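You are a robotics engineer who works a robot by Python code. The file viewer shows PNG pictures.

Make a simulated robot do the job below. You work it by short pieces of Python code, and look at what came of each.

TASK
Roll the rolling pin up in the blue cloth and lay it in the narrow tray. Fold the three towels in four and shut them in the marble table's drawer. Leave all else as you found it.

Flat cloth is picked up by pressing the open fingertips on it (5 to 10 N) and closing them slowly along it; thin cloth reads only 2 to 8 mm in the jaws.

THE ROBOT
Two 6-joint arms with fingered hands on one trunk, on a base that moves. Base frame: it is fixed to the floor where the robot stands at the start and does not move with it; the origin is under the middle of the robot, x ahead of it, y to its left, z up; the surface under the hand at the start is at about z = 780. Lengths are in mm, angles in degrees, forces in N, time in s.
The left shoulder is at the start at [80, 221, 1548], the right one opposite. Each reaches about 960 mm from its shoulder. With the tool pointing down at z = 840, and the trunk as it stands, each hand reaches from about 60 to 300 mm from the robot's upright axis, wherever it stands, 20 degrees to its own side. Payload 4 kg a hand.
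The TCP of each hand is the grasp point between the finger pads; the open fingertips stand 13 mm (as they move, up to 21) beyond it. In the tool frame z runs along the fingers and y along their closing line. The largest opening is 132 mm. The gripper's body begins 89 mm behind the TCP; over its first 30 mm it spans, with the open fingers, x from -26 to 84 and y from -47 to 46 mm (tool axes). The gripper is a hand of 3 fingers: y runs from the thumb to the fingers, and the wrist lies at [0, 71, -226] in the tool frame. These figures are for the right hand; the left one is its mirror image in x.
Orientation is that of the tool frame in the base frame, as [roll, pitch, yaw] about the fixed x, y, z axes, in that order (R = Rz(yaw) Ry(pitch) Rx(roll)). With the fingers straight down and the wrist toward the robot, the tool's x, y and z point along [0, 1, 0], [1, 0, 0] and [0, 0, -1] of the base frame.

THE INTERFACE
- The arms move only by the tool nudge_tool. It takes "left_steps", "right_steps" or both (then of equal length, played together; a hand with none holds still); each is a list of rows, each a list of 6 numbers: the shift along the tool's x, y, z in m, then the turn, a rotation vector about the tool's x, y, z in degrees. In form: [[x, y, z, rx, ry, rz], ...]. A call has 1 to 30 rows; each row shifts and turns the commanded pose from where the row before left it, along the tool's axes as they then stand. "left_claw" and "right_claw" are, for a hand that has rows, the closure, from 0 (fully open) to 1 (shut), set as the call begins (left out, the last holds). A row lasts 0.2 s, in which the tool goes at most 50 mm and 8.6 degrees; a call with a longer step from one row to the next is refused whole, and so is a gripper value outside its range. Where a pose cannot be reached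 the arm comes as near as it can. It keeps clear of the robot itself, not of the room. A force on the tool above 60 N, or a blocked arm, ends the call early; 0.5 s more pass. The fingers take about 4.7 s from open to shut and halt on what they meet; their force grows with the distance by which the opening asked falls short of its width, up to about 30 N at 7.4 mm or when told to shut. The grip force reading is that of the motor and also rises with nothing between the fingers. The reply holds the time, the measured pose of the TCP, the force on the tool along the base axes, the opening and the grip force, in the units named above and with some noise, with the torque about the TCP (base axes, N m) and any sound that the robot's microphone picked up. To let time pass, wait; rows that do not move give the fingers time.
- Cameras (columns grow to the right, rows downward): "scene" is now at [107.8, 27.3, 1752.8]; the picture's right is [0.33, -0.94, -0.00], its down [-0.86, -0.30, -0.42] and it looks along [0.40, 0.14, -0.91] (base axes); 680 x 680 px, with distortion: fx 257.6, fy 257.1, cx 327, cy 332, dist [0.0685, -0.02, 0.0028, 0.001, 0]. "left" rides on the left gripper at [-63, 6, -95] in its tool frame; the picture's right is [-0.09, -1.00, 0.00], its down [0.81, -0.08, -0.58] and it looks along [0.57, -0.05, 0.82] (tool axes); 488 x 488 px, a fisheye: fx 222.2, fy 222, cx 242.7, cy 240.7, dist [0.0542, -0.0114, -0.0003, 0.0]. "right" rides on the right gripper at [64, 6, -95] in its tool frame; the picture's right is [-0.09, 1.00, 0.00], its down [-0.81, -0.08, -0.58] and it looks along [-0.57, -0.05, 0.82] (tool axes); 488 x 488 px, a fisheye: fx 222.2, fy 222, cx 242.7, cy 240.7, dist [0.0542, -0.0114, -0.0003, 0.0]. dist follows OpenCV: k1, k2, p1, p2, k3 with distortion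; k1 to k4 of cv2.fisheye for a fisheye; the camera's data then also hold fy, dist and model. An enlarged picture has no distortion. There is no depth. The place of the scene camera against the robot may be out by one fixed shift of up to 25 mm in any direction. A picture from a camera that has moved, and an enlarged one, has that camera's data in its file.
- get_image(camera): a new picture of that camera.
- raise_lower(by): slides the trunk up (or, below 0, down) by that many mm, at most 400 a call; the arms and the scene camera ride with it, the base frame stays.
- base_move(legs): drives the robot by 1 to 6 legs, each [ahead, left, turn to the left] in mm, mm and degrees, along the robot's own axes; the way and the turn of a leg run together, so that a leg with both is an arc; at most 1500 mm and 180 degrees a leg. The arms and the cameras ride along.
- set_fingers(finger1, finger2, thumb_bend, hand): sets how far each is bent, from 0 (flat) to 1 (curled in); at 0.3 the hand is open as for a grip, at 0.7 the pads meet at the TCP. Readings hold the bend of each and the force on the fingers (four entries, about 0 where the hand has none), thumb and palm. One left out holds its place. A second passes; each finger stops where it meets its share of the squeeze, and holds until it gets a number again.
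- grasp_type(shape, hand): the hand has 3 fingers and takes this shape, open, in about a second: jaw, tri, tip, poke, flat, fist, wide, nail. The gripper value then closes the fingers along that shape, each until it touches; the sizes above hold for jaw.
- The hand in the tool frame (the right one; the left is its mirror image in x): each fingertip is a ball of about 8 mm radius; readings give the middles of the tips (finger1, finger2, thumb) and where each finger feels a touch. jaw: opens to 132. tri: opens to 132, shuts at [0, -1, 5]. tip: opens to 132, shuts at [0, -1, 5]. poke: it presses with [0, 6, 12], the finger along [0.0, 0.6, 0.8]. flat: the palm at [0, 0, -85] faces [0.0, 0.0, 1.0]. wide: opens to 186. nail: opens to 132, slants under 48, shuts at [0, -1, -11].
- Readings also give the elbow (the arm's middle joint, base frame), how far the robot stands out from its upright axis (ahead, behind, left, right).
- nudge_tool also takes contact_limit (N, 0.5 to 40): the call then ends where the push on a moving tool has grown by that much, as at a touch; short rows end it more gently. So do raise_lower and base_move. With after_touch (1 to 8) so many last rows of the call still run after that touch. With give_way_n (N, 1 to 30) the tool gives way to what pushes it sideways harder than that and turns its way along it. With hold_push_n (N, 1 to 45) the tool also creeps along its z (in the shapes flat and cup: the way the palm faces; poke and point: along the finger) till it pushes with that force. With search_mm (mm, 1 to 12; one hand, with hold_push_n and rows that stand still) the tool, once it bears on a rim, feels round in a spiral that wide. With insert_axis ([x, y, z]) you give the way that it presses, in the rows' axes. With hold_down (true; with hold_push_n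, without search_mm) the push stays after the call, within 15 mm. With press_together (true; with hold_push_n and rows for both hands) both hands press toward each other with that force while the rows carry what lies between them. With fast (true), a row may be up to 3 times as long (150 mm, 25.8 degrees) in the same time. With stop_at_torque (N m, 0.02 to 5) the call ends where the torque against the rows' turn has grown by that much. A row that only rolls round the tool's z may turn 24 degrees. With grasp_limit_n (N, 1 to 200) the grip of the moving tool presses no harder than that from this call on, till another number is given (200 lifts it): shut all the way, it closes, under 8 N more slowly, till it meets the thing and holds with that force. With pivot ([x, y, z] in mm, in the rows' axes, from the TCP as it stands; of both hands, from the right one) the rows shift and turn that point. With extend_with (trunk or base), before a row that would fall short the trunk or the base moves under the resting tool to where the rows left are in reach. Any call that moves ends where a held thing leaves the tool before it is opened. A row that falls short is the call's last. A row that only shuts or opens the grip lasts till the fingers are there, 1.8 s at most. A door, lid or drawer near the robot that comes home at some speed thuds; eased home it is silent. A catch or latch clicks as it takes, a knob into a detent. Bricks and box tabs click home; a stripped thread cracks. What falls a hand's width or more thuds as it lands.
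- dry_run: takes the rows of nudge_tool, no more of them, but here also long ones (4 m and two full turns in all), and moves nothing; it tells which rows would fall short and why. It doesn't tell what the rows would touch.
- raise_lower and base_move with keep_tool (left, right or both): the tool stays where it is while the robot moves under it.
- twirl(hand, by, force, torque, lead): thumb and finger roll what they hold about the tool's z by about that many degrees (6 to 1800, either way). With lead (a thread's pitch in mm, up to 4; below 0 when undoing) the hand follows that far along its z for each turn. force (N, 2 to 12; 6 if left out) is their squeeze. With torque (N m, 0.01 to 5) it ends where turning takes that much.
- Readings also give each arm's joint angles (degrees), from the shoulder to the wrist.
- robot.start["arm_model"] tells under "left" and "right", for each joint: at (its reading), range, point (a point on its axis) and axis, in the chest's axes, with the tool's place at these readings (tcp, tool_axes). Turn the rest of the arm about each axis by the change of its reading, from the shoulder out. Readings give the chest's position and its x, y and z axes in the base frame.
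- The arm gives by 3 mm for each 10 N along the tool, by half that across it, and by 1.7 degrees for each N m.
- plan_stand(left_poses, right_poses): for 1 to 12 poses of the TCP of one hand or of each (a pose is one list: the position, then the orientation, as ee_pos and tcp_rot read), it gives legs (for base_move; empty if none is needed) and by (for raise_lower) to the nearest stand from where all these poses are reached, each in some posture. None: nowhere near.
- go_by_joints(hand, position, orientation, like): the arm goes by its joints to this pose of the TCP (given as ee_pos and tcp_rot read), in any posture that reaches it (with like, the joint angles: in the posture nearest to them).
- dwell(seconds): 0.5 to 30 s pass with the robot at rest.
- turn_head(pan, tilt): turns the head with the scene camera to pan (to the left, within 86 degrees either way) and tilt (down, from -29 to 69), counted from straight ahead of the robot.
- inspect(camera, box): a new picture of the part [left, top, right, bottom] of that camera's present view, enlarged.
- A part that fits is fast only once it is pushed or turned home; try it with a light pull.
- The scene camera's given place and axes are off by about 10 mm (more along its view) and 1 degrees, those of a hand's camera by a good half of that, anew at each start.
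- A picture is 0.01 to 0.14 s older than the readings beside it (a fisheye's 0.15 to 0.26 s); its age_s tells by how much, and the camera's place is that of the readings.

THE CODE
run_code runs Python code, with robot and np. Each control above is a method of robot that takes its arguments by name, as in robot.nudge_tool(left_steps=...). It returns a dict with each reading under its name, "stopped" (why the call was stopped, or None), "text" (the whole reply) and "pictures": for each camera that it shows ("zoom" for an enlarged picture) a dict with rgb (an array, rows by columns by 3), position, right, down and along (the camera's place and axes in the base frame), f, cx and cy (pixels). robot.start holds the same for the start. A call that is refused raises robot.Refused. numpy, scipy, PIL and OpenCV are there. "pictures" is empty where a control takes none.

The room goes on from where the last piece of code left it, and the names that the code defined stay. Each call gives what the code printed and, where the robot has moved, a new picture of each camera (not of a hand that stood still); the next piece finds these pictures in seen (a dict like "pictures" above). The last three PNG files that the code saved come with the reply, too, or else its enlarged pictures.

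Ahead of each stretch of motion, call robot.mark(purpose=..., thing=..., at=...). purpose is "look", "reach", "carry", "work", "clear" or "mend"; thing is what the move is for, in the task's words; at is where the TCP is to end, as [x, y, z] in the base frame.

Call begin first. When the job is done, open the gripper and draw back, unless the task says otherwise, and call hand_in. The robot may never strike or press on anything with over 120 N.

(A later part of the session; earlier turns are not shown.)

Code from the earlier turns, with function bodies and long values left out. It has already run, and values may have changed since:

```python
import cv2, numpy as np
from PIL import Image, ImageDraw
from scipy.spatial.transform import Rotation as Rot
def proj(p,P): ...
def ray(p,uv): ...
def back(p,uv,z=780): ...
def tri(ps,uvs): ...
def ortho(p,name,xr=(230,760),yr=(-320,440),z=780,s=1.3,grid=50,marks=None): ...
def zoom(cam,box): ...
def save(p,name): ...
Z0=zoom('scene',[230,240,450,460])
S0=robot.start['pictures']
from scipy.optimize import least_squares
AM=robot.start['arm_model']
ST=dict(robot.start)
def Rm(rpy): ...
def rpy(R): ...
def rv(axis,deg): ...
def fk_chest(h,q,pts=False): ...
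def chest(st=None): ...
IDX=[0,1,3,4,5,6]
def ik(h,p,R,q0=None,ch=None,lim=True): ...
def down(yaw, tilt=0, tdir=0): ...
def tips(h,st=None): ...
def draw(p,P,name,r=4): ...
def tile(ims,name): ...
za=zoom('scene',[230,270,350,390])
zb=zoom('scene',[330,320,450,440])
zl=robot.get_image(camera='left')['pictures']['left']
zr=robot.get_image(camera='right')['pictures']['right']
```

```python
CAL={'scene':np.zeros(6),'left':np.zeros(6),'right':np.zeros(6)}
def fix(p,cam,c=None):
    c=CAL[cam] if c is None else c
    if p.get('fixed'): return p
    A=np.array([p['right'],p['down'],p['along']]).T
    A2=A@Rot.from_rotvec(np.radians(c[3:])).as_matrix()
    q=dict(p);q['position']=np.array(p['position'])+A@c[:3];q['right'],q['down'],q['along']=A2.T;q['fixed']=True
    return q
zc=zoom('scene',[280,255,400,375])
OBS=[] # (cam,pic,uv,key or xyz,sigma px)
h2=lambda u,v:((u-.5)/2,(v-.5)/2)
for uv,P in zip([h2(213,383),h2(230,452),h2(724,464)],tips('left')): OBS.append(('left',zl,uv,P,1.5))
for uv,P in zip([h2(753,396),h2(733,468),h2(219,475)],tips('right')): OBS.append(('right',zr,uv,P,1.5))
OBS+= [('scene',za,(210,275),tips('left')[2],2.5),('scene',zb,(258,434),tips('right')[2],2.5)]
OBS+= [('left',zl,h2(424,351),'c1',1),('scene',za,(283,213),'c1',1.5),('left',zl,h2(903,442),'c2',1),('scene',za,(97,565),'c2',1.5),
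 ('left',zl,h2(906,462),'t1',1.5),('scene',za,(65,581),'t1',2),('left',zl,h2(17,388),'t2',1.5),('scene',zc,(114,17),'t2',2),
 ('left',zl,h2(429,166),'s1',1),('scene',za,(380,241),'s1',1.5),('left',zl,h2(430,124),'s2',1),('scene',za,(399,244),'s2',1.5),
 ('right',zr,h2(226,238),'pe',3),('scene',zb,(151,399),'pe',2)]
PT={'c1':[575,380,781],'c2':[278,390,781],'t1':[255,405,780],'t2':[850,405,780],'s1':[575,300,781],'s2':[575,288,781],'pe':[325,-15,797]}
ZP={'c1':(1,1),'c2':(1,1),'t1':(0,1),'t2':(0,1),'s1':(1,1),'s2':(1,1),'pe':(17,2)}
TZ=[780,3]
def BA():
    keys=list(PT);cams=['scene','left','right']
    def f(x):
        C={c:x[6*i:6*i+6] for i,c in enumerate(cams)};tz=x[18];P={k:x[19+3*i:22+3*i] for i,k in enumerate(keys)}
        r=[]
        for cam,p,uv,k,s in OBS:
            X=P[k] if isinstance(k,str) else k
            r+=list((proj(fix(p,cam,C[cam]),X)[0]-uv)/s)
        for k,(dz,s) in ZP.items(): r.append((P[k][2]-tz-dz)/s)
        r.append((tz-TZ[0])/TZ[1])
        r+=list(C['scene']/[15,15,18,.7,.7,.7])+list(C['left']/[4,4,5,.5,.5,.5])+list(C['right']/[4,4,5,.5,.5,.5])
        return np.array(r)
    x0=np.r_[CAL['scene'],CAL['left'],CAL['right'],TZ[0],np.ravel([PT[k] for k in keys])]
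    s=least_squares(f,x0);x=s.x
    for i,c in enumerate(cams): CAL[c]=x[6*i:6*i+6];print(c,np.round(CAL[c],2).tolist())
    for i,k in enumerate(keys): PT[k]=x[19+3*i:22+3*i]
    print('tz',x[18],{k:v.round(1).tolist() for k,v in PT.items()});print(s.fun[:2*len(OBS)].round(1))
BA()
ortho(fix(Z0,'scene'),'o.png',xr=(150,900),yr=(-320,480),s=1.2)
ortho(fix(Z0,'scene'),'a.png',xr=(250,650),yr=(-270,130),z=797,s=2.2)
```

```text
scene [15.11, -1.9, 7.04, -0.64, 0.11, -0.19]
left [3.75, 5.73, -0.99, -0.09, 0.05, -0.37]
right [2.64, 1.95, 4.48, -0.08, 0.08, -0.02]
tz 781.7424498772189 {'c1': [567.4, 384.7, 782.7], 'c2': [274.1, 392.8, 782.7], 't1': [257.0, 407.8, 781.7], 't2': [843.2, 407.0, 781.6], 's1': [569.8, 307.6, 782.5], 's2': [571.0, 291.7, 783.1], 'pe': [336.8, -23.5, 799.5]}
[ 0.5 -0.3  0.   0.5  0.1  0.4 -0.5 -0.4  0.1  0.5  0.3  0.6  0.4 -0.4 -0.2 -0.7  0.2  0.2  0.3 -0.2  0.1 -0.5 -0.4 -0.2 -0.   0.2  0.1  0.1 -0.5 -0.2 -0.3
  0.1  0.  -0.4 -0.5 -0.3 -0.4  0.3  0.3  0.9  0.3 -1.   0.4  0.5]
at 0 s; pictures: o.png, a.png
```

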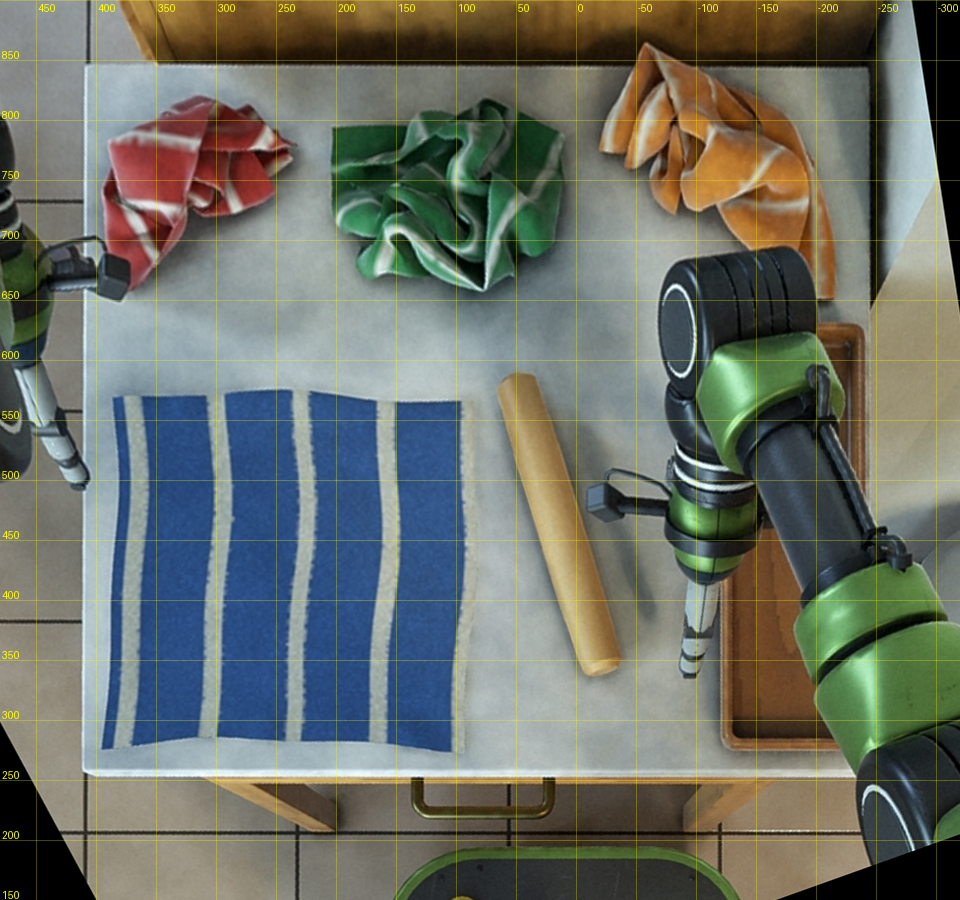

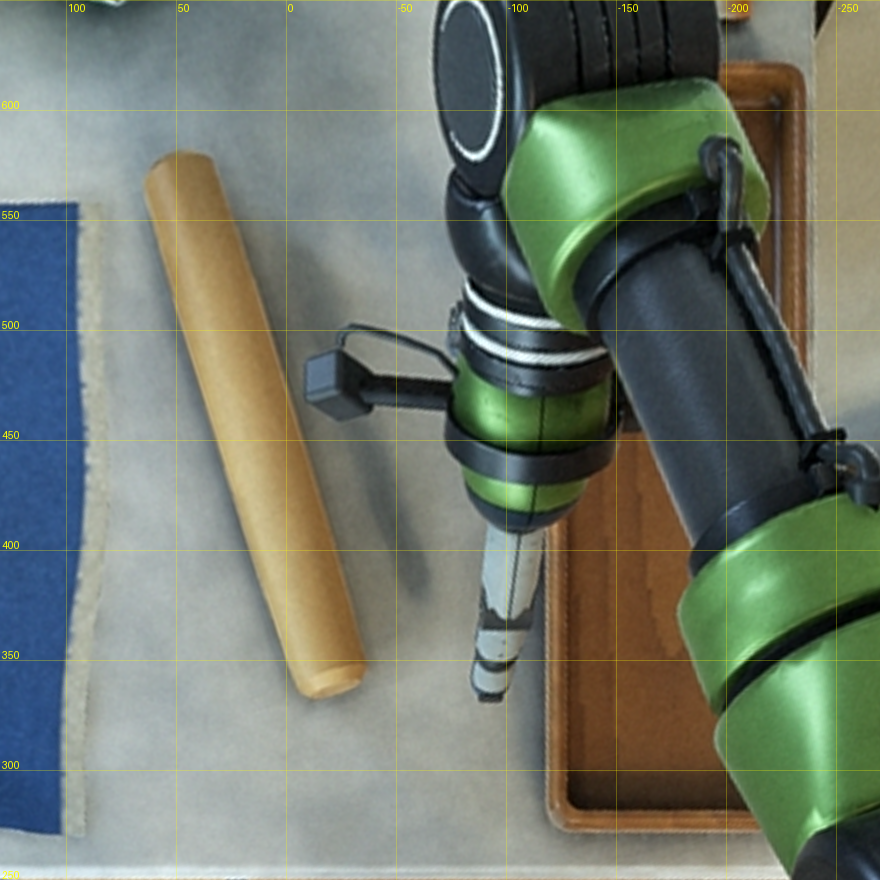

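```python
def chk(h,p,R,dz=0,dx=0,dy=0,q0=None):
    c,C=chest();q,e=ik(h,p,R,q0 if q0 is not None else [0,15,0,60,0,-70,0],ch=(c+[dx,dy,dz],C));return q,e
poses={'pinR':('right',(459,14,797),down(-74)),
'placeR':('right',(375,238,800),down(0,20,0)),
'pinchR':('right',(305,143,792),down(0,0,0)),'pinchL':('left',(305,333,792),down(0,0,0)),
'overR':('right',(380,143,850),down(0,0,0)),'overL':('left',(380,333,850),down(0,0,0)),
'dropR':('right',(420,143,800),down(0,0,0)),'dropL':('left',(420,333,800),down(0,0,0)),
'roll0R':('right',(380,143,835),down(0,70,0)),'roll0L':('left',(380,333,835),down(0,70,0)),
'roll1R':('right',(680,143,835),down(0,70,0)),'roll1L':('left',(680,333,835),down(0,70,0)),
'pickR':('right',(580,238,800),down(0,20,0)),'trayR':('right',(450,-178,810),down(-90)),
'greenR':('right',(790,200,795),down(-90)),'greenL':('left',(790,200,795),down(90)),'redL':('left',(665,370,795),down(45)),'orR':('right',(655,-205,795),down(-45))}
for dz,dy in [(-60,0),(-120,0),(-180,0),(-120,130)]:
    print('dz',dz,'dy',dy)
    for k,(h,p,R) in poses.items():
        q,e=chk(h,p,R,dz,0,dy);print('  ',k,q[IDX].round(),round(e))
```

```text
dz -60 dy 0
   pinR [-23.  10.  69.  41. -77.  88.] 0
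   placeR [-58.  32.  37.  17. -81.  54.] 0
   pinchR [ -51.   17.   58.   31. -101.   50.] 0
   pinchL [  21.   -9.   88.  -15. -115.  -24.] 12
   overR [ -44.   24.   58.   29. -110.   48.] 0
   overL [  18.   -2.   87.  -13. -115.  -22.] 56
   dropR [-42.  39.  23.  25. -94.  36.] 0
   dropL [  16.    9.   69.  -11. -115.  -17.] 14
   roll0R [-73.   4.  68. -31. -66.  84.] 0
   roll0L [ 45. -28.  97.  28. -50. -60.] 0
   roll1R [-41.  41.  12. -32. -34.  64.] 27
   roll1L [ 15.  13.  58.  11. -42. -22.] 0
   pickR [-43.  49.  12.  15. -69.  36.] 75
   trayR [  4.  -0.  84.  40. -88.  82.] 0
   greenR [-27.  51.  12.  52. -40.  82.] 174
   greenL [  3.  49.  12.  44. -61.  64.] 111
   redL [ 17.  48.  12.  17. -88.  23.] 75
   orR [  3.  47.  12.  25. -86.  34.] 49
dz -120 dy 0
   pinR [-23.   8.  82.  40. -85.  95.] 0
   placeR [-58.  27.  57.  17. -94.  58.] 0
   pinchR [ -51.   14.   72.   32. -111.   56.] 0
   pinchL [  23.  -14.  100.  -16. -115.  -28.] 51
   overR [ -45.   22.   68.   31. -115.   53.] 23
   overL [  20.   -8.  100.  -14. -115.  -25.] 97
   dropR [ -42.   30.   51.   27. -110.   44.] 0
   dropL [  17.    5.   80.  -12. -115.  -20.] 62
   roll0R [-73.   1.  83. -29. -76.  78.] 0
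   roll0L [ 45. -32. 109.  25. -58. -55.] 0
   roll1R [-41.  36.  32. -27. -47.  56.] 0
   roll1L [ 15.   9.  73.   9. -53. -19.] 0
   pickR [-43.  53.  12.  14. -76.  38.] 47
   trayR [  4.  -2.  95.  40. -95.  89.] 0
   greenR [-27.  55.  12.  49. -44.  87.] 146
   greenL [  4.  53.  12.  43. -66.  68.] 83
   redL [ 17.  52.  12.  17. -95.  24.] 48
   orR [  3.  51.  12.  25. -92.  36.] 21
dz -180 dy 0
   pinR [-23.   8.  92.  40. -93. 101.] 0
   placeR [ -58.   26.   69.   18. -105.   61.] 0
   pinchR [ -52.   13.   83.   34. -115.   63.] 23
   pinchL [  26.  -20.  112.  -18. -115.  -32.] 86
   overR [ -46.   21.   76.   33. -115.   59.] 65
   overL [  21.  -13.  111.  -16. -115.  -29.] 133
   dropR [ -42.   29.   59.   29. -115.   49.] 25
   dropL [  18.   -1.   93.  -13. -115.  -23.] 105
   roll0R [-73.  -0.  94. -29. -85.  73.] 0
   roll0L [ 45. -34. 121.  23. -66. -51.] 0
   roll1R [-41.  29.  54. -22. -61.  48.] 0
   roll1L [ 15.   7.  86.   8. -64. -17.] 0
   pickR [-43.  57.  12.  14. -82.  39.] 23
   trayR [   4.   -1.  105.   41. -103.   96.] 0
   greenR [-27.  59.  12.  46. -48.  92.] 122
   greenL [  4.  57.  12.  42. -71.  71.] 58
   redL [  17.   56.   12.   18. -102.   26.] 24
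   orR [   3.   49.   25.   26. -105.   42.] 0
dz -120 dy 130
   pinR [ -5.   3.  88.  40. -97.  82.] 0
   placeR [ -49.    8.   84.   16. -105.   51.] 0
   pinchR [ -40.   -2.   90.   27. -115.   46.] 24
   pinchL [  -4.  -19.  103.    3. -115.    5.] 61
   overR [ -35.    4.   88.   25. -115.   44.] 70
   overL [  -3.  -12.  103.    2. -115.    4.] 105
   dropR [ -31.   15.   69.   22. -115.   35.] 33
   dropL [  -3.    1.   83.    2. -115.    3.] 71
   roll0R [-64. -17. 100. -28. -71.  71.] 0
   roll0L [ -9. -39. 112.  -6. -44.  13.] 0
   roll1R [-30.  17.  62. -18. -54.  37.] 0
   roll1L [ -2.   6.  77.  -2. -53.   3.] 0
   pickR [-34.  40.  34.  11. -91.  32.] 0
   trayR [  23.    3.   90.   38. -107.   74.] 0
   greenR [-18.  54.  12.  47. -51.  82.] 108
   greenL [ -7.  53.  12.  45. -59.  75.] 86
   redL [  6.  51.  12.  24. -93.  34.] 30
   orR [ 15.  52.  12.  19. -95.  27.] 35
at 0 s; pictures: none, as the robot has not moved
```

```python
from scipy.interpolate import PchipInterpolator
CMD={}
def upd(r):
    for k,v in r.items():
        if k not in('pictures',): ST[k]=v
    return r
def pose(h): return np.array(ST[h+'_ee_pos'],float),Rm(ST[h+'_tcp_rot'])
def cur(h): return CMD.get(h) or pose(h)
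def mkpath(h,wps,start=None,ts=None):
    W=[start or cur(h)]+[(np.array(p,float),R) for p,R in wps]
    d=[0]
    for a,b in zip(W,W[1:]):
        d.append(d[-1]+max(np.linalg.norm(b[0]-a[0]),5.5*np.degrees(Rot.from_matrix(a[1].T@b[1]).magnitude()),1e-3))
    L=d[-1];u=np.array(d)/L if ts is None else np.r_[0,ts]
    Pp=PchipInterpolator(u,np.array([w[0] for w in W]))
    Q=[Rot.from_matrix(W[0][1]).as_quat()]
    for w in W[1:]:
        q=Rot.from_matrix(w[1]).as_quat();Q.append(q if q@Q[-1]>0 else -q)
    Qp=PchipInterpolator(u,np.array(Q))
    return (lambda s:(Pp(s),Rot.from_quat(Qp(s)).as_matrix())),L
def torows(P):
    return [list(map(float,np.r_[a[1].T@(b[0]-a[0])/1000,np.degrees(Rot.from_matrix(a[1].T@b[1]).as_rotvec())])) for a,b in zip(P,P[1:])]
def plan(right=None,left=None,v=36,n=None,ts=None,ease=True):
    H={h:mkpath(h,w,ts=ts) for h,w in(('right',right),('left',left)) if w}
    L=max(x[1] for x in H.values());N=n or max(1,int(np.ceil(L/v))+(2 if ease and L>v else 0))
    while True:
        w=np.ones(N)
        if ease and N>=4: w[0]=w[-1]=.35;w[1]=w[-2]=.75
        s=np.r_[0,np.cumsum(w)/w.sum()].clip(0,1)
        P={h:[f(t) for t in s] for h,(f,_) in H.items()};rows={h:torows(p) for h,p in P.items()}
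        a=np.concatenate([np.array(x) for x in rows.values()])
        if np.linalg.norm(a[:,:3],axis=1).max()<.049 and np.linalg.norm(a[:,3:],axis=1).max()<8.5: return P,rows
        N+=1
def brief(r=None):
    r=r or ST
    if r.get('stopped'): print('STOPPED',r['stopped'])
    for h in('right','left'):
        print(h[0].upper(),ST[h+'_ee_pos'],ST[h+'_tcp_rot'],'F',ST[h+'_wrist_force'],'gap',ST[h+'_finger_gap'],'ff',ST[h+'_finger_force'],'q',np.round(np.array(ST[h+'_joint angles'])[IDX]).astype(int).tolist())
    ex=[l for l in r.get('text','').split('\n') if not l.startswith(('left_','right_','t:','trunk travel','robot x','stands out','chest','head pan'))]
    print('t',ST['t'],'base',ST['robot x, y, heading'],'chest z',ST['chest position'][2],ex)
def dry(right=None,left=None,**k):
    P,rows=plan(right,left,**k);r=robot.dry_run(**{h+'_steps':x[:30] for h,x in rows.items()});print(len(list(rows.values())[0]),'rows:',r['text']);return r
PIC={}
def go(right=None,left=None,v=36,n=None,ts=None,ease=True,rc=None,lc=None,hold=0,quiet=False,**kw):
    P,rows=plan(right,left,v,n,ts,ease)
    for h in rows: rows[h]=rows[h]+[[0.]*6]*hold
    N=len(list(rows.values())[0])
    for i in range(0,N,30):
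        a={h+'_steps':x[i:i+30] for h,x in rows.items()}
        if rc is not None: a['right_claw']=rc
        if lc is not None: a['left_claw']=lc
        r=upd(robot.nudge_tool(**a,**kw))
        for c,p in r['pictures'].items(): PIC[c]=p
        if r['stopped']: break
    for h in rows:
        e=np.linalg.norm(P[h][-1][0]-pose(h)[0])
        CMD[h]=None
        if e>4 and not quiet: print(h,'off by',(pose(h)[0]-P[h][-1][0]).round(1))
    if not quiet: brief(r)
    return r
def still(n=3,rc=None,lc=None,hands=None,quiet=False,**kw):
    a={}
    for h,c in(('right',rc),('left',lc)):
        if c is not None or (hands and h in hands): a[h+'_steps']=[[0.]*6]*n
        if c is not None: a[h+'_claw']=c
    r=upd(robot.nudge_tool(**a,**kw))
    for c,p in r['pictures'].items(): PIC[c]=p
    if not quiet: brief(r)
    return r
def mark(p,t,at): robot.mark(purpose=p,thing=t,at=[float(x) for x in at])
def claw(gap): return float(np.clip(1-gap/132,0,1))
W=[((440,-25,862),down(-45)),((459,14.5,848),down(-74))]
dry(right=W)
```

```text
14 rows: every row is in reach
right fingertips at the last pose, as now bent (base frame): [[490.0, -54.0, 844.0], [467.0, -61.0, 844.0], [437.0, 86.0, 845.0]]
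at 0 s; pictures: scene
```

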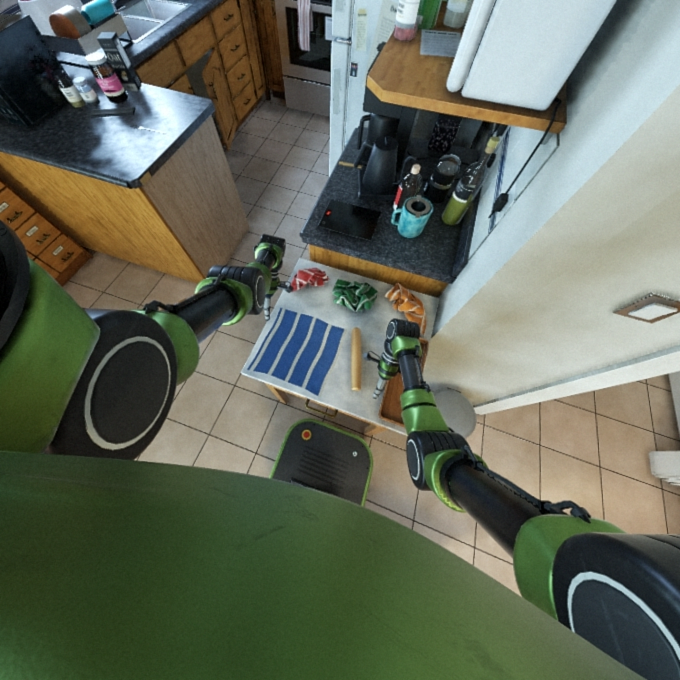

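```python
mark('reach','rolling pin',(459,14.5,806))
W=[((440,-25,860),down(-45)),((459,14.5,842),down(-74))]
r=go(right=W,rc=0.45)
print(r['text'])
pr=fix(r['pictures']['right'],'right')
ortho(pr,'a.png',xr=(280,640),yr=(-150,200),z=798.5,s=2,marks=[(459,14.5),(340,-20),(578,49)])
```

```text
R [458.5, 14.0, 842.6] [-180.0, 0.1, 15.9] F [-0.5, -0.2, 0.0] gap 72.1 ff 0.0 q [-23, 10, 66, 41, -75, 86]
L [544.1, 380.7, 868.3] [-179.8, 0.1, 90.0] F [0.0, 0.1, 0.0] gap 131.9 ff 0.1 q [17, 39, 24, -11, -102, -15]
t 4.2 base [-0.8, -0.4, -0.0] chest z 1548.4 ["right joints allow a turn about the tool's z of: [70.0, -280.0]"]
t: 4.2
left_ee_pos: [544.1, 380.7, 868.3]
left_tcp_rot: [-179.8, 0.1, 90.0]
left_wrist_force: [0.0, 0.1, 0.0]
left_torque: [-0.02, 0.0, 0.0]
left_finger_gap: 131.9
left_finger_force: 0.1
left_shape: jaw
left_bend: [0.3, 0.3, 0.3]
left_finger forces: [0.0, 0.0, 0.0, 0.0, 0.0, 0.0]
left_fingertips: [[-12.2, 73.7, 5.2], [11.5, 73.8, 5.5], [0.1, -74.8, 4.3]]
left_joint angles: [16.7, 39.1, 0.0, 24.5, -10.8, -102.3, -15.3]
left_elbow: [335.0, 297.0, 1282.0]
right_ee_pos: [458.5, 14.0, 842.6]
right_tcp_rot: [-180.0, 0.1, 15.9]
right_wrist_force: [-0.5, -0.2, 0.0]
right_torque: [0.04, -0.08, 0.01]
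right_finger_gap: 72.1
right_finger_force: 0.0
right_shape: jaw
right_bend: [0.48, 0.48, 0.48]
right_finger forces: [0.0, 0.0, 0.0, 0.0, 0.0, 0.1]
right_fingertips: [[12.0, 44.1, 7.4], [-12.3, 44.1, 5.6], [0.2, -45.1, 3.8]]
right_joint angles: [-22.8, 10.4, 0.0, 66.1, 41.3, -75.3, 86.4]
right_elbow: [177.0, -180.0, 1187.0]
right joints allow a turn about the tool's z of: [70.0, -280.0]
trunk travel left (down, up): [-801.0, 39.0]
robot x, y, heading: [-0.8, -0.4, -0.0]
stands out: [680.0, 290.0, 430.0, 310.0]
chest position: [4.3, 1.4, 1548.4]
chest axes: [[1.0, 0.0, -0.0028], [0.0, 1.0, -0.0009], [0.0028, 0.0009, 1.0]]
head pan, tilt: [19.6, 65.0]
Traceback (most recent call last):
  File "code9", line 6, in <module>
    pr=fix(r['pictures']['right'],'right')
           ~~~~~~~~~~~~~^^^^^^^^^
KeyError: 'right'
at 4 s; pictures: scene, right
```

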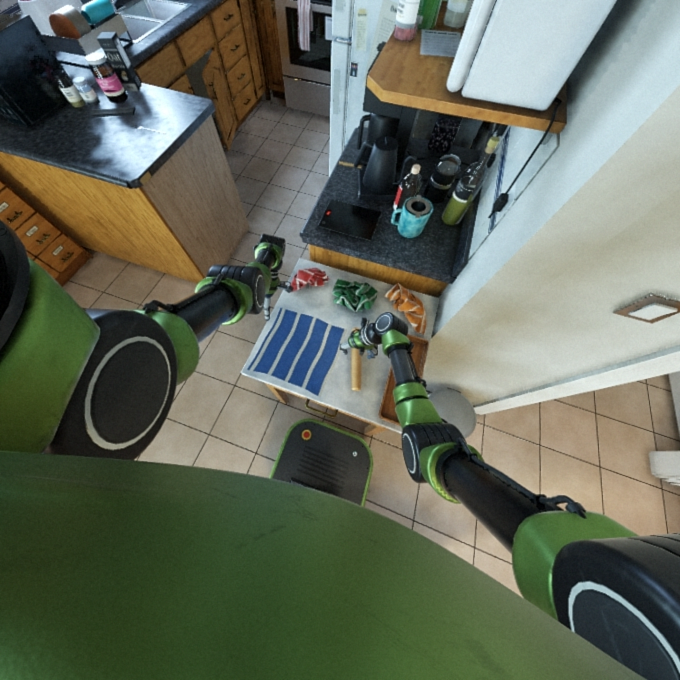

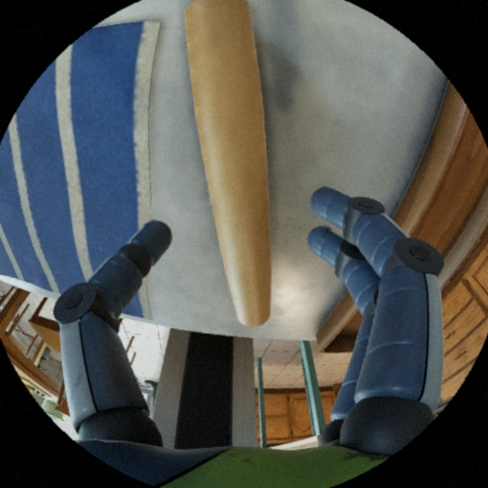

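```python
def img(cam): return robot.get_image(camera=cam)['pictures'][cam]
pr=img('right')
ortho(fix(pr,'right'),'a.png',xr=(230,640),yr=(-250,250),z=798.5,s=1.8,marks=[(459,14.5),(340,-20),(578,49)])
z1=zoom('scene',[320,310,440,430]);ST1=dict(ST)
tile([draw(fix(pr,'right'),tips('right'),None).resize((976,976),Image.LANCZOS),draw(fix(z1,'scene'),tips('right'),None)],'b.png')
```

```text
at 4 s; pictures: a.png, b.png
```

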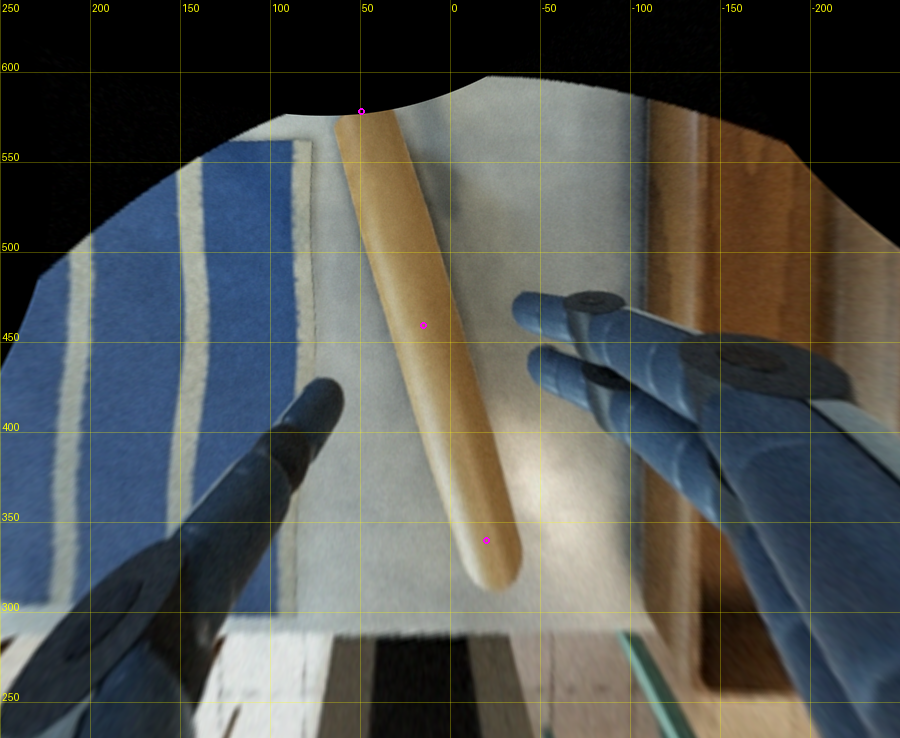

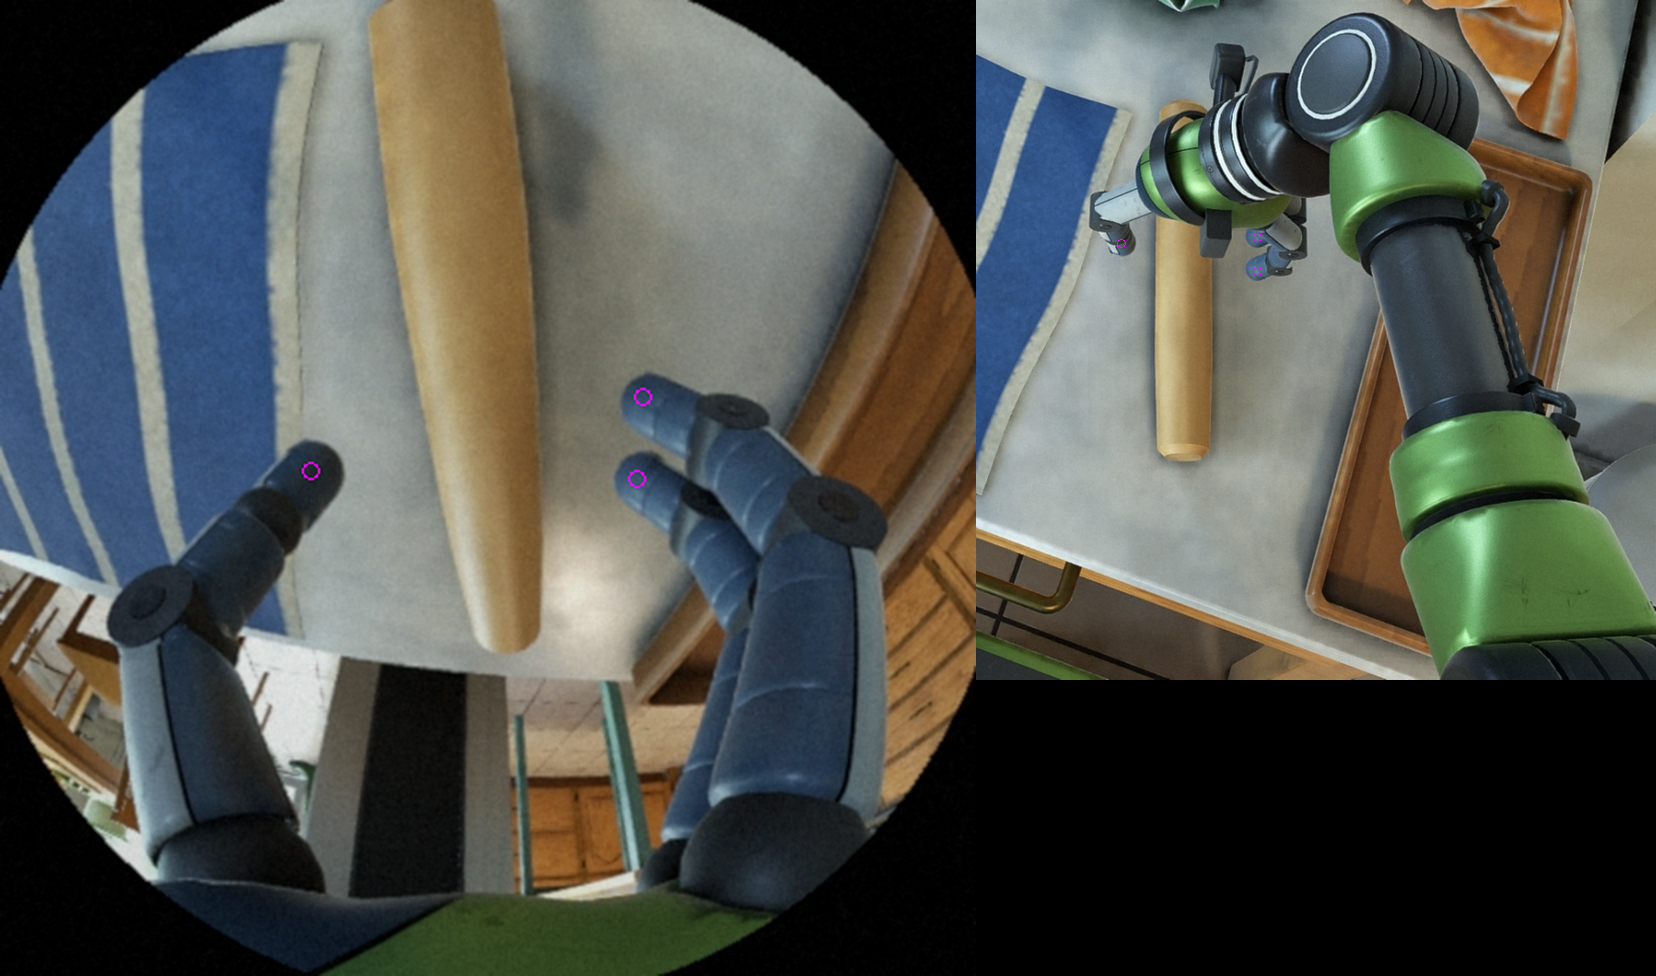

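```python
mark('reach','rolling pin',(459,13,801))
go(right=[((459,13,801),down(-74))],v=14)
still(8,rc=1.0,grasp_limit_n=20)
print(ST['right_fingertips'],ST['right_finger forces'])
mark('carry','rolling pin',(450,30,850))
go(right=[((459,13,822),down(-74)),((450,30,850),down(-68))],v=18)
```

```text
R [458.6, 12.8, 801.5] [-180.0, 0.2, 15.9] F [-0.4, 0.2, 0.6] gap 72.1 ff 0.0 q [-23, 14, 54, 43, -69, 80]
L [544.2, 380.7, 868.2] [-179.8, 0.1, 90.0] F [0.0, 0.1, 0.2] gap 131.9 ff 0.0 q [17, 39, 25, -11, -102, -15]
t 5.5 base [-0.8, -0.4, -0.0] chest z 1548.4 ["right joints allow a turn about the tool's z of: [70.0, -60.0]"]
R [458.6, 12.8, 800.9] [-180.0, 0.1, 15.9] F [-0.4, 0.1, 0.4] gap 33.9 ff 19.7 q [-23, 14, 54, 43, -69, 80]
L [544.2, 380.7, 868.2] [-179.8, 0.1, 90.0] F [0.1, -0.1, 0.2] gap 131.9 ff 0.0 q [17, 39, 25, -11, -102, -15]
t 8.9 base [-0.8, -0.4, -0.0] chest z 1548.4 ["right joints allow a turn about the tool's z of: [70.0, -60.0]"]
[[11.4, 23.4, 5.4], [-11.9, 24.9, 4.9], [0.0, -25.0, 2.6]] [9.5, 9.6, 0.0, 0.0, 19.2, 0.0]
R [449.4, 30.0, 850.1] [179.9, -0.2, 22.1] F [-0.4, -0.4, -2.1] gap 33.9 ff 20.1 q [-25, 11, 67, 41, -78, 84]
L [544.2, 380.8, 868.3] [-179.8, 0.1, 90.0] F [0.0, 0.1, 0.0] gap 131.9 ff 0.0 q [17, 39, 25, -11, -102, -15]
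t 10.6 base [-0.8, -0.4, -0.0] chest z 1548.4 ["right joints allow a turn about the tool's z of: [70.0, -270.0]"]
at 11 s; pictures: scene, right
```

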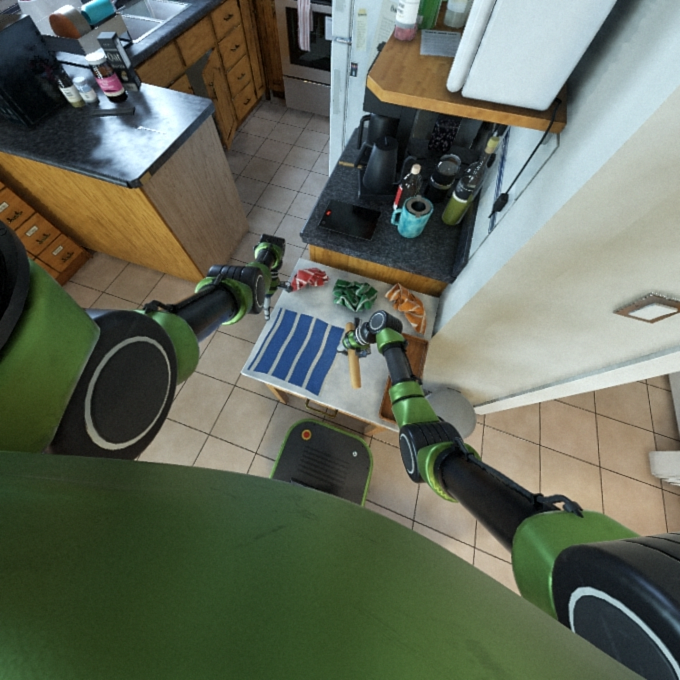

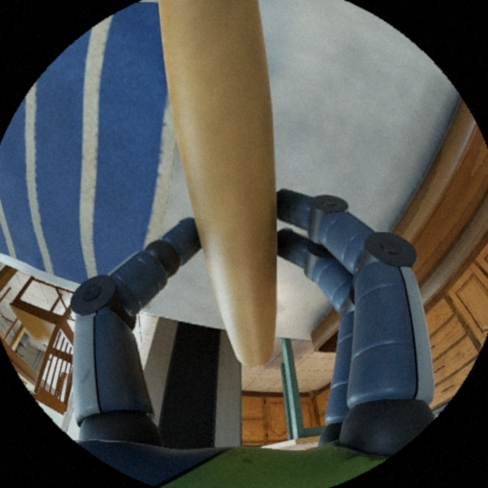

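```python
mark('carry','rolling pin',(450,140,850))
r=upd(robot.base_move(legs=[[0,110,0]]));brief(r)
def top(name='o.png',xr=(200,880),yr=(-280,450),z=781,s=1.3,marks=None,grid=50,cam='scene'):
    p=img(cam)
    if cam=='scene':
        uv=proj(fix(p,cam),[[x,y,z] for x in xr for y in yr]);a=uv.min(0);b=uv.max(0);c=(a+b)/2;w=(b-a).max()/2
        c=np.clip(c,w,680-w)
        p=zoom(cam,[c[0]-w,c[1]-w,c[0]+w,c[1]+w])
    p=fix(p,cam);ortho(p,name,xr,yr,z,s,grid,marks);return p
p=top(marks=[(569,386),(566,84),(273,94),(276,394),(255,409),(845,408)])
pr=fix(img('right'),'right')
def toolpt(p,h,uv,x):
    P,R=pose(h);o=R.T@(p['position']-P);d=ray(p,uv)@R;t=(x-o[0])/d[:,0];return o+d*t[:,None]
print('thumb',toolpt(pr,'right',[(86,298),(160,255),(185,230),(120,440)],[9,8,0,5]))
print('f1',toolpt(pr,'right',[(391,248),(328,203),(285,203)],[21,20,12]))
dry(right=[((405,205,835),down(-25,5,0)),((385,238,812),down(0,10,0))])
```

```text
R [449.2, 137.7, 850.2] [-180.0, -0.2, 22.2] F [-0.7, 0.3, -1.9] gap 34.3 ff 19.9 q [-25, 11, 67, 41, -78, 84]
L [543.3, 488.5, 868.7] [-179.8, 0.1, 90.1] F [-1.0, 0.5, -0.1] gap 131.9 ff 0.0 q [17, 39, 25, -11, -102, -15]
t 12.7 base [2.5, 108.2, 0.1] chest z 1548.3 []
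thumb [[  9.  -53.9 -49.1]
 [  8.  -30.4 -24.4]
 [  0.  -28.4   6.9]
 [  5.  -25.3 -91.3]]
f1 [[ 21.   49.  -46.7]
 [ 20.   39.4 -13.7]
 [ 12.   24.6   4.8]]
13 rows: every row is in reach
right fingertips at the last pose, as now bent (base frame): [[408.0, 251.0, 811.0], [408.0, 227.0, 811.0], [360.0, 239.0, 804.0]]
at 13 s; pictures: scene, right, left, o.png
```

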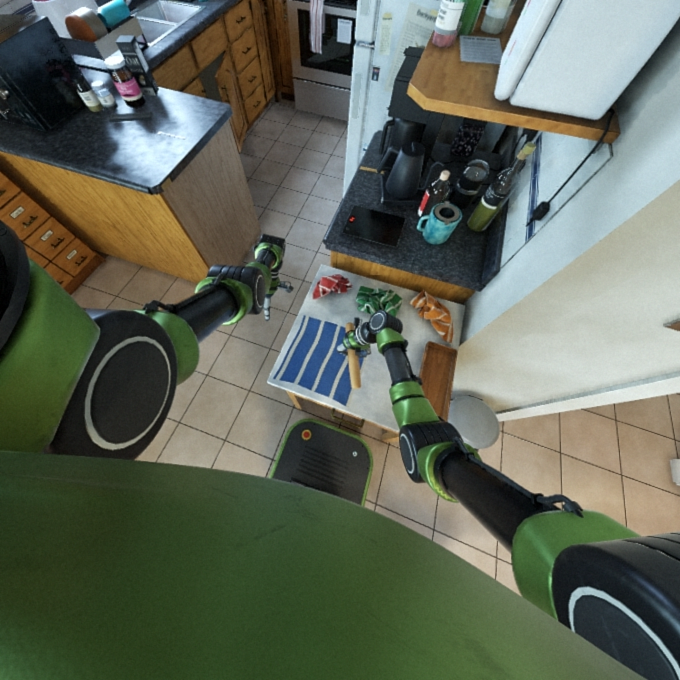

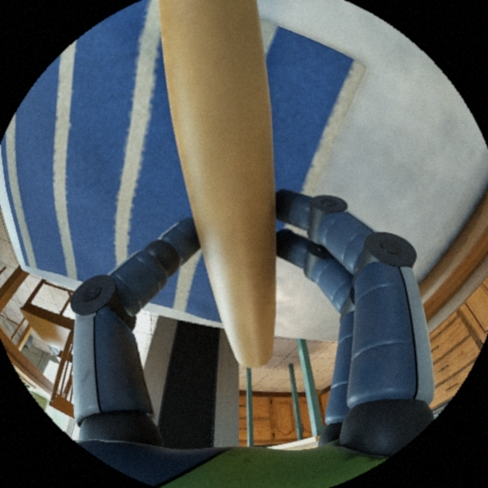

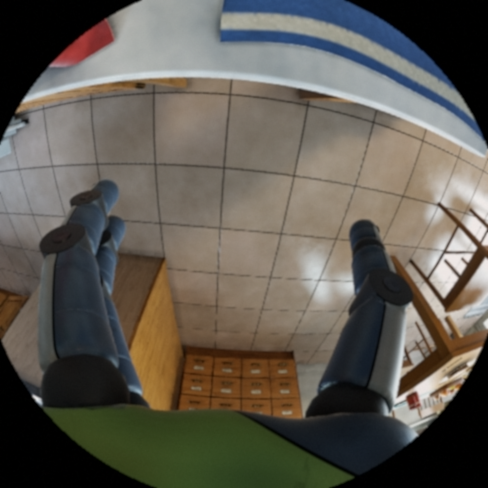

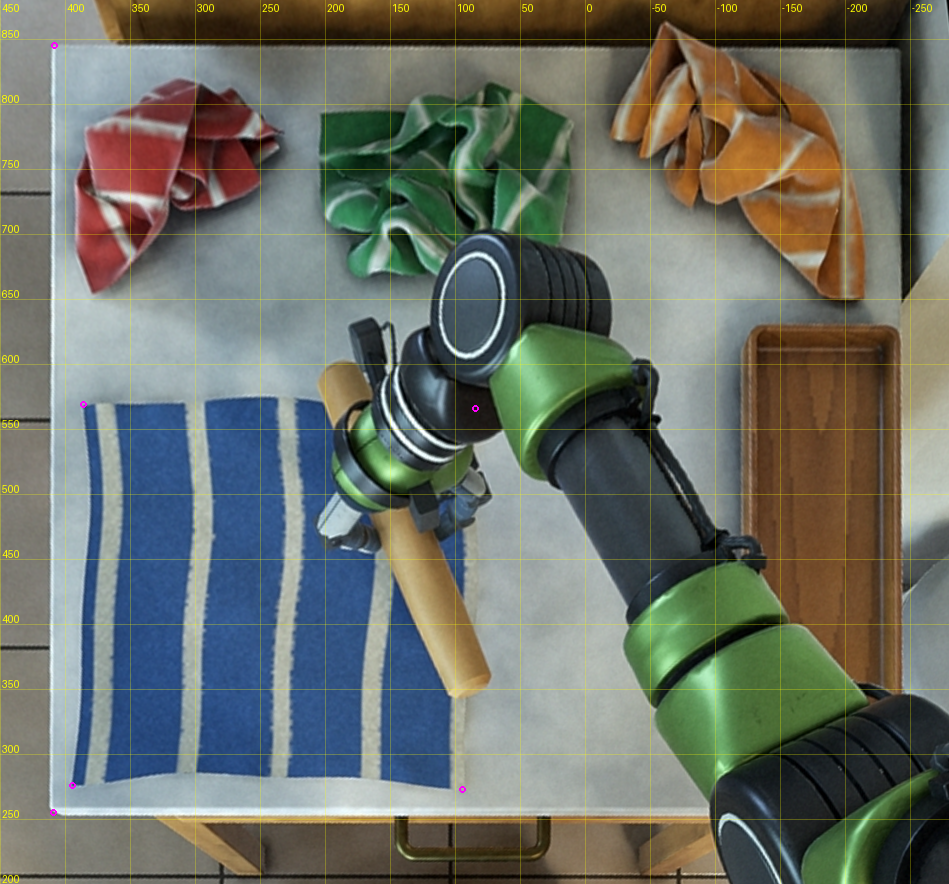

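```python
mark('carry','rolling pin',(390,238,803))
go(right=[((412,205,838),down(-25,2,0)),((390,238,812),down(0.5,3,0))],v=32)
go(right=[((390,238,800),down(0.5,3,0))],n=4,ease=False,contact_limit=3)
```

```text
R [390.1, 239.3, 812.3] [177.3, 0.1, 90.4] F [0.0, -0.1, -1.5] gap 34.3 ff 20.1 q [-44, 33, 25, 24, -87, 36]
L [543.5, 490.0, 868.1] [-179.8, 0.1, 90.1] F [-0.7, 0.3, 0.3] gap 131.9 ff 0.0 q [17, 39, 25, -11, -102, -15]
t 16.9 base [2.6, 108.3, 0.1] chest z 1548.3 ["right joints allow a turn about the tool's z of: [120.0, -10.0]"]
R [389.9, 237.7, 803.3] [176.9, 0.0, 90.4] F [-0.2, -0.1, -1.6] gap 34.3 ff 20.1 q [-44, 38, 14, 25, -81, 33]
L [543.6, 490.0, 868.1] [-179.8, 0.1, 90.1] F [-0.8, 0.4, 0.2] gap 131.9 ff 0.1 q [17, 39, 24, -11, -102, -15]
t 18.4 base [2.6, 108.3, 0.1] chest z 1548.6 ['right hand out of reach, approached as far as the arm can: row 4 (row 4: the arm is stretched; short by 4.0 mm and 0.0 degrees)', "right joints allow a turn about the tool's z of: [120.0, 0.0]"]
at 18 s; pictures: scene, right
```

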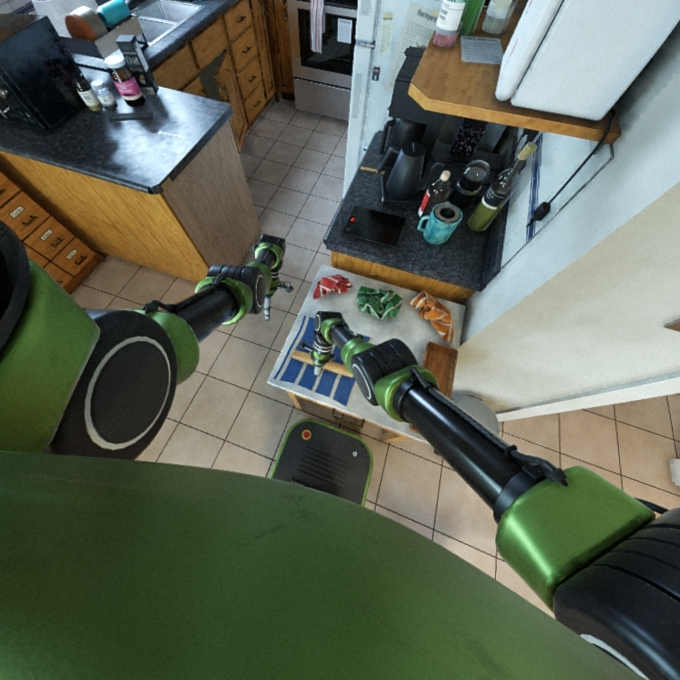

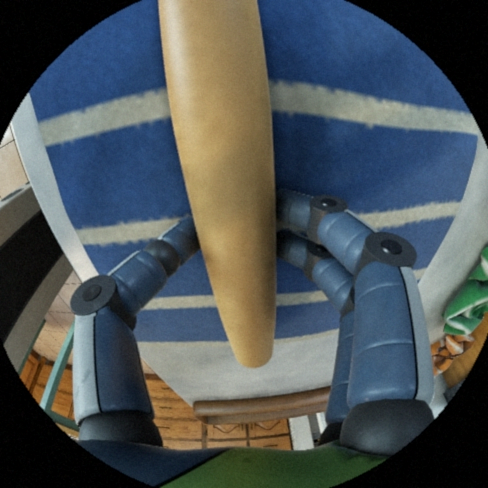

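```python
r=upd(robot.raise_lower(by=-6,contact_limit=3));brief(r)
for dz in (0,-30,-60):
  for k,(h,p,R) in {'pR':('right',(312,140,793),down(0)),'pL':('left',(312,336,793),down(0)),'oR':('right',(370,140,860),down(0,10,0)),'oL':('left',(370,336,860),down(0,10,0)),'dR':('right',(430,140,805),down(0,-10,0)),'dL':('left',(430,336,805),down(0,-10,0))}.items():
    q,e=chk(h,p,R,dz);print(dz,k,q[IDX].round(),round(e))
```

```text
STOPPED the force on the tool changed by as much as was asked; the commanded pose is now the measured one
R [390.6, 238.3, 801.4] [177.0, 0.0, 90.4] F [0.0, -0.8, 0.3] gap 34.6 ff 19.9 q [-44, 37, 15, 25, -82, 33]
L [543.9, 489.6, 864.4] [-179.9, 0.2, 90.1] F [-0.8, 0.2, 0.0] gap 131.9 ff 0.1 q [17, 39, 24, -11, -102, -15]
t 19.6 base [2.5, 108.3, 0.1] chest z 1545.5 ['stopped: the force on the tool changed by as much as was asked; the commanded pose is now the measured one']
0 pR [ -40.    8.   61.   25. -100.   37.] 0
0 pL [   1.   -7.   77.   -1. -111.   -1.] 0
0 oR [ -38.    5.   77.   19. -106.   40.] 0
0 oL [   1.   -8.   92.   -1. -114.   -1.] 0
0 dR [-29.  39.  12.  22. -94.  22.] 19
0 dL [   1.   22.   39.   -1. -111.   -1.] 0
-30 pR [ -40.    5.   69.   25. -106.   40.] 0
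-30 pL [   1.   -9.   84.   -1. -115.   -1.] 4
-30 oR [ -38.    4.   84.   19. -111.   42.] 0
-30 oL [   1.  -10.   98.   -1. -115.   -1.] 16
-30 dR [-29.  40.  12.  22. -98.  23.] 2
-30 dL [   1.   22.   43.   -1. -115.   -1.] 16
-60 pR [ -40.    4.   77.   26. -111.   42.] 0
-60 pL [   1.  -12.   90.   -1. -115.   -1.] 25
-60 oR [ -38.    4.   89.   20. -115.   43.] 4
-60 oL [   1.  -13.  103.   -1. -115.   -1.] 35
-60 dR [ -29.   30.   38.   24. -112.   29.] 0
-60 dL [   1.   26.   38.   -1. -115.   -1.] 42
at 20 s; pictures: scene, left
```

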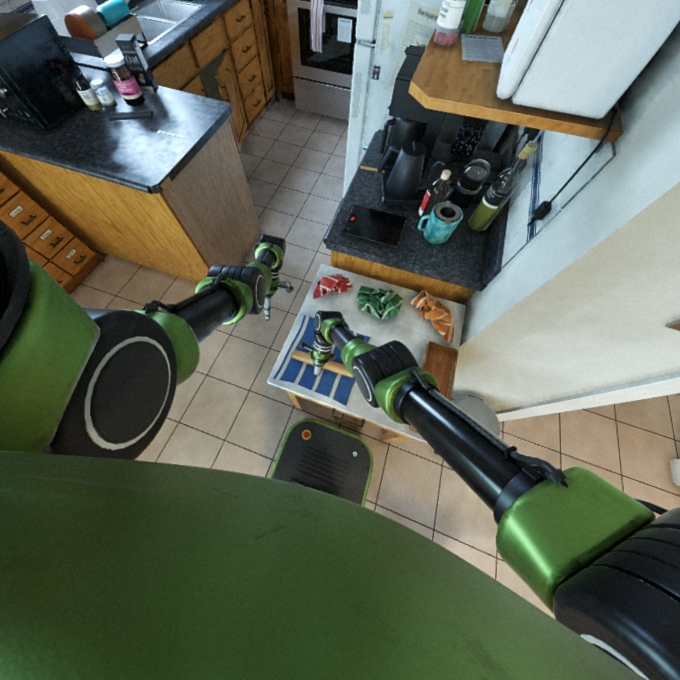

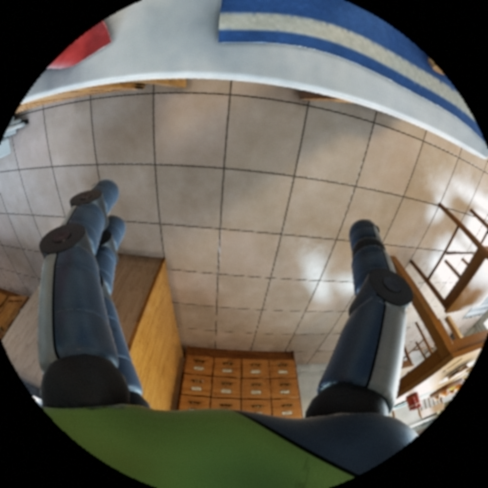

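```python
mark('clear','rolling pin',(385,232,845))
still(2,rc=claw(52),quiet=True,grasp_limit_n=200)
go(right=[((390,238,828),down(0,3,0)),((378,222,848),down(0,3,0))],left=[((510,475,864),down(0,3,0)),((460,450,860),down(0,3,0))],n=6,lc=claw(36))
mark('reach','blue cloth',(310,140,812))
W=dict(right=[((320,150,840),down(0,1,0)),((310,140,812),down(0))],left=[((330,350,838),down(0,1,0)),((310,336,812),down(0))])
r=dry(**W)
if 'every row' in r['text']: go(**W,rc=claw(36),lc=claw(36))
p=top(xr=(230,620),yr=(40,440),s=2)
```

```text
R [377.5, 221.7, 847.9] [177.0, 0.1, 89.9] F [-0.4, 0.2, 0.1] gap 52.1 ff 0.1 q [-43, 20, 54, 25, -102, 42]
L [459.2, 449.4, 860.6] [177.2, 0.1, 90.1] F [-0.2, 0.2, 0.6] gap 36.4 ff 0.1 q [15, 13, 66, -10, -115, -17]
t 23.4 base [2.5, 108.3, 0.1] chest z 1545.6 ["left joints allow a turn about the tool's z of: [150.0, 0.0]", "right joints allow a turn about the tool's z of: [120.0, -220.0]"]
8 rows: left hand would fall short: row 1, 2, 3, 4 (row 1: joint 5 at its end (1 is at the shoulder); short by 8.0 mm and 0.0 degrees; another posture of the arm reaches the last pose; with extend_with the robot looks for a place from which the rows are in reach)
left fingertips at the last pose, as now bent (base frame): [[335.0, 323.0, 807.0], [335.0, 347.0, 807.0], [282.0, 335.0, 808.0]]
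right fingertips at the last pose, as now bent (base frame): [[345.0, 152.0, 807.0], [344.0, 128.0, 807.0], [276.0, 140.0, 808.0]]
at 23 s; pictures: scene, right, left, o.png
```

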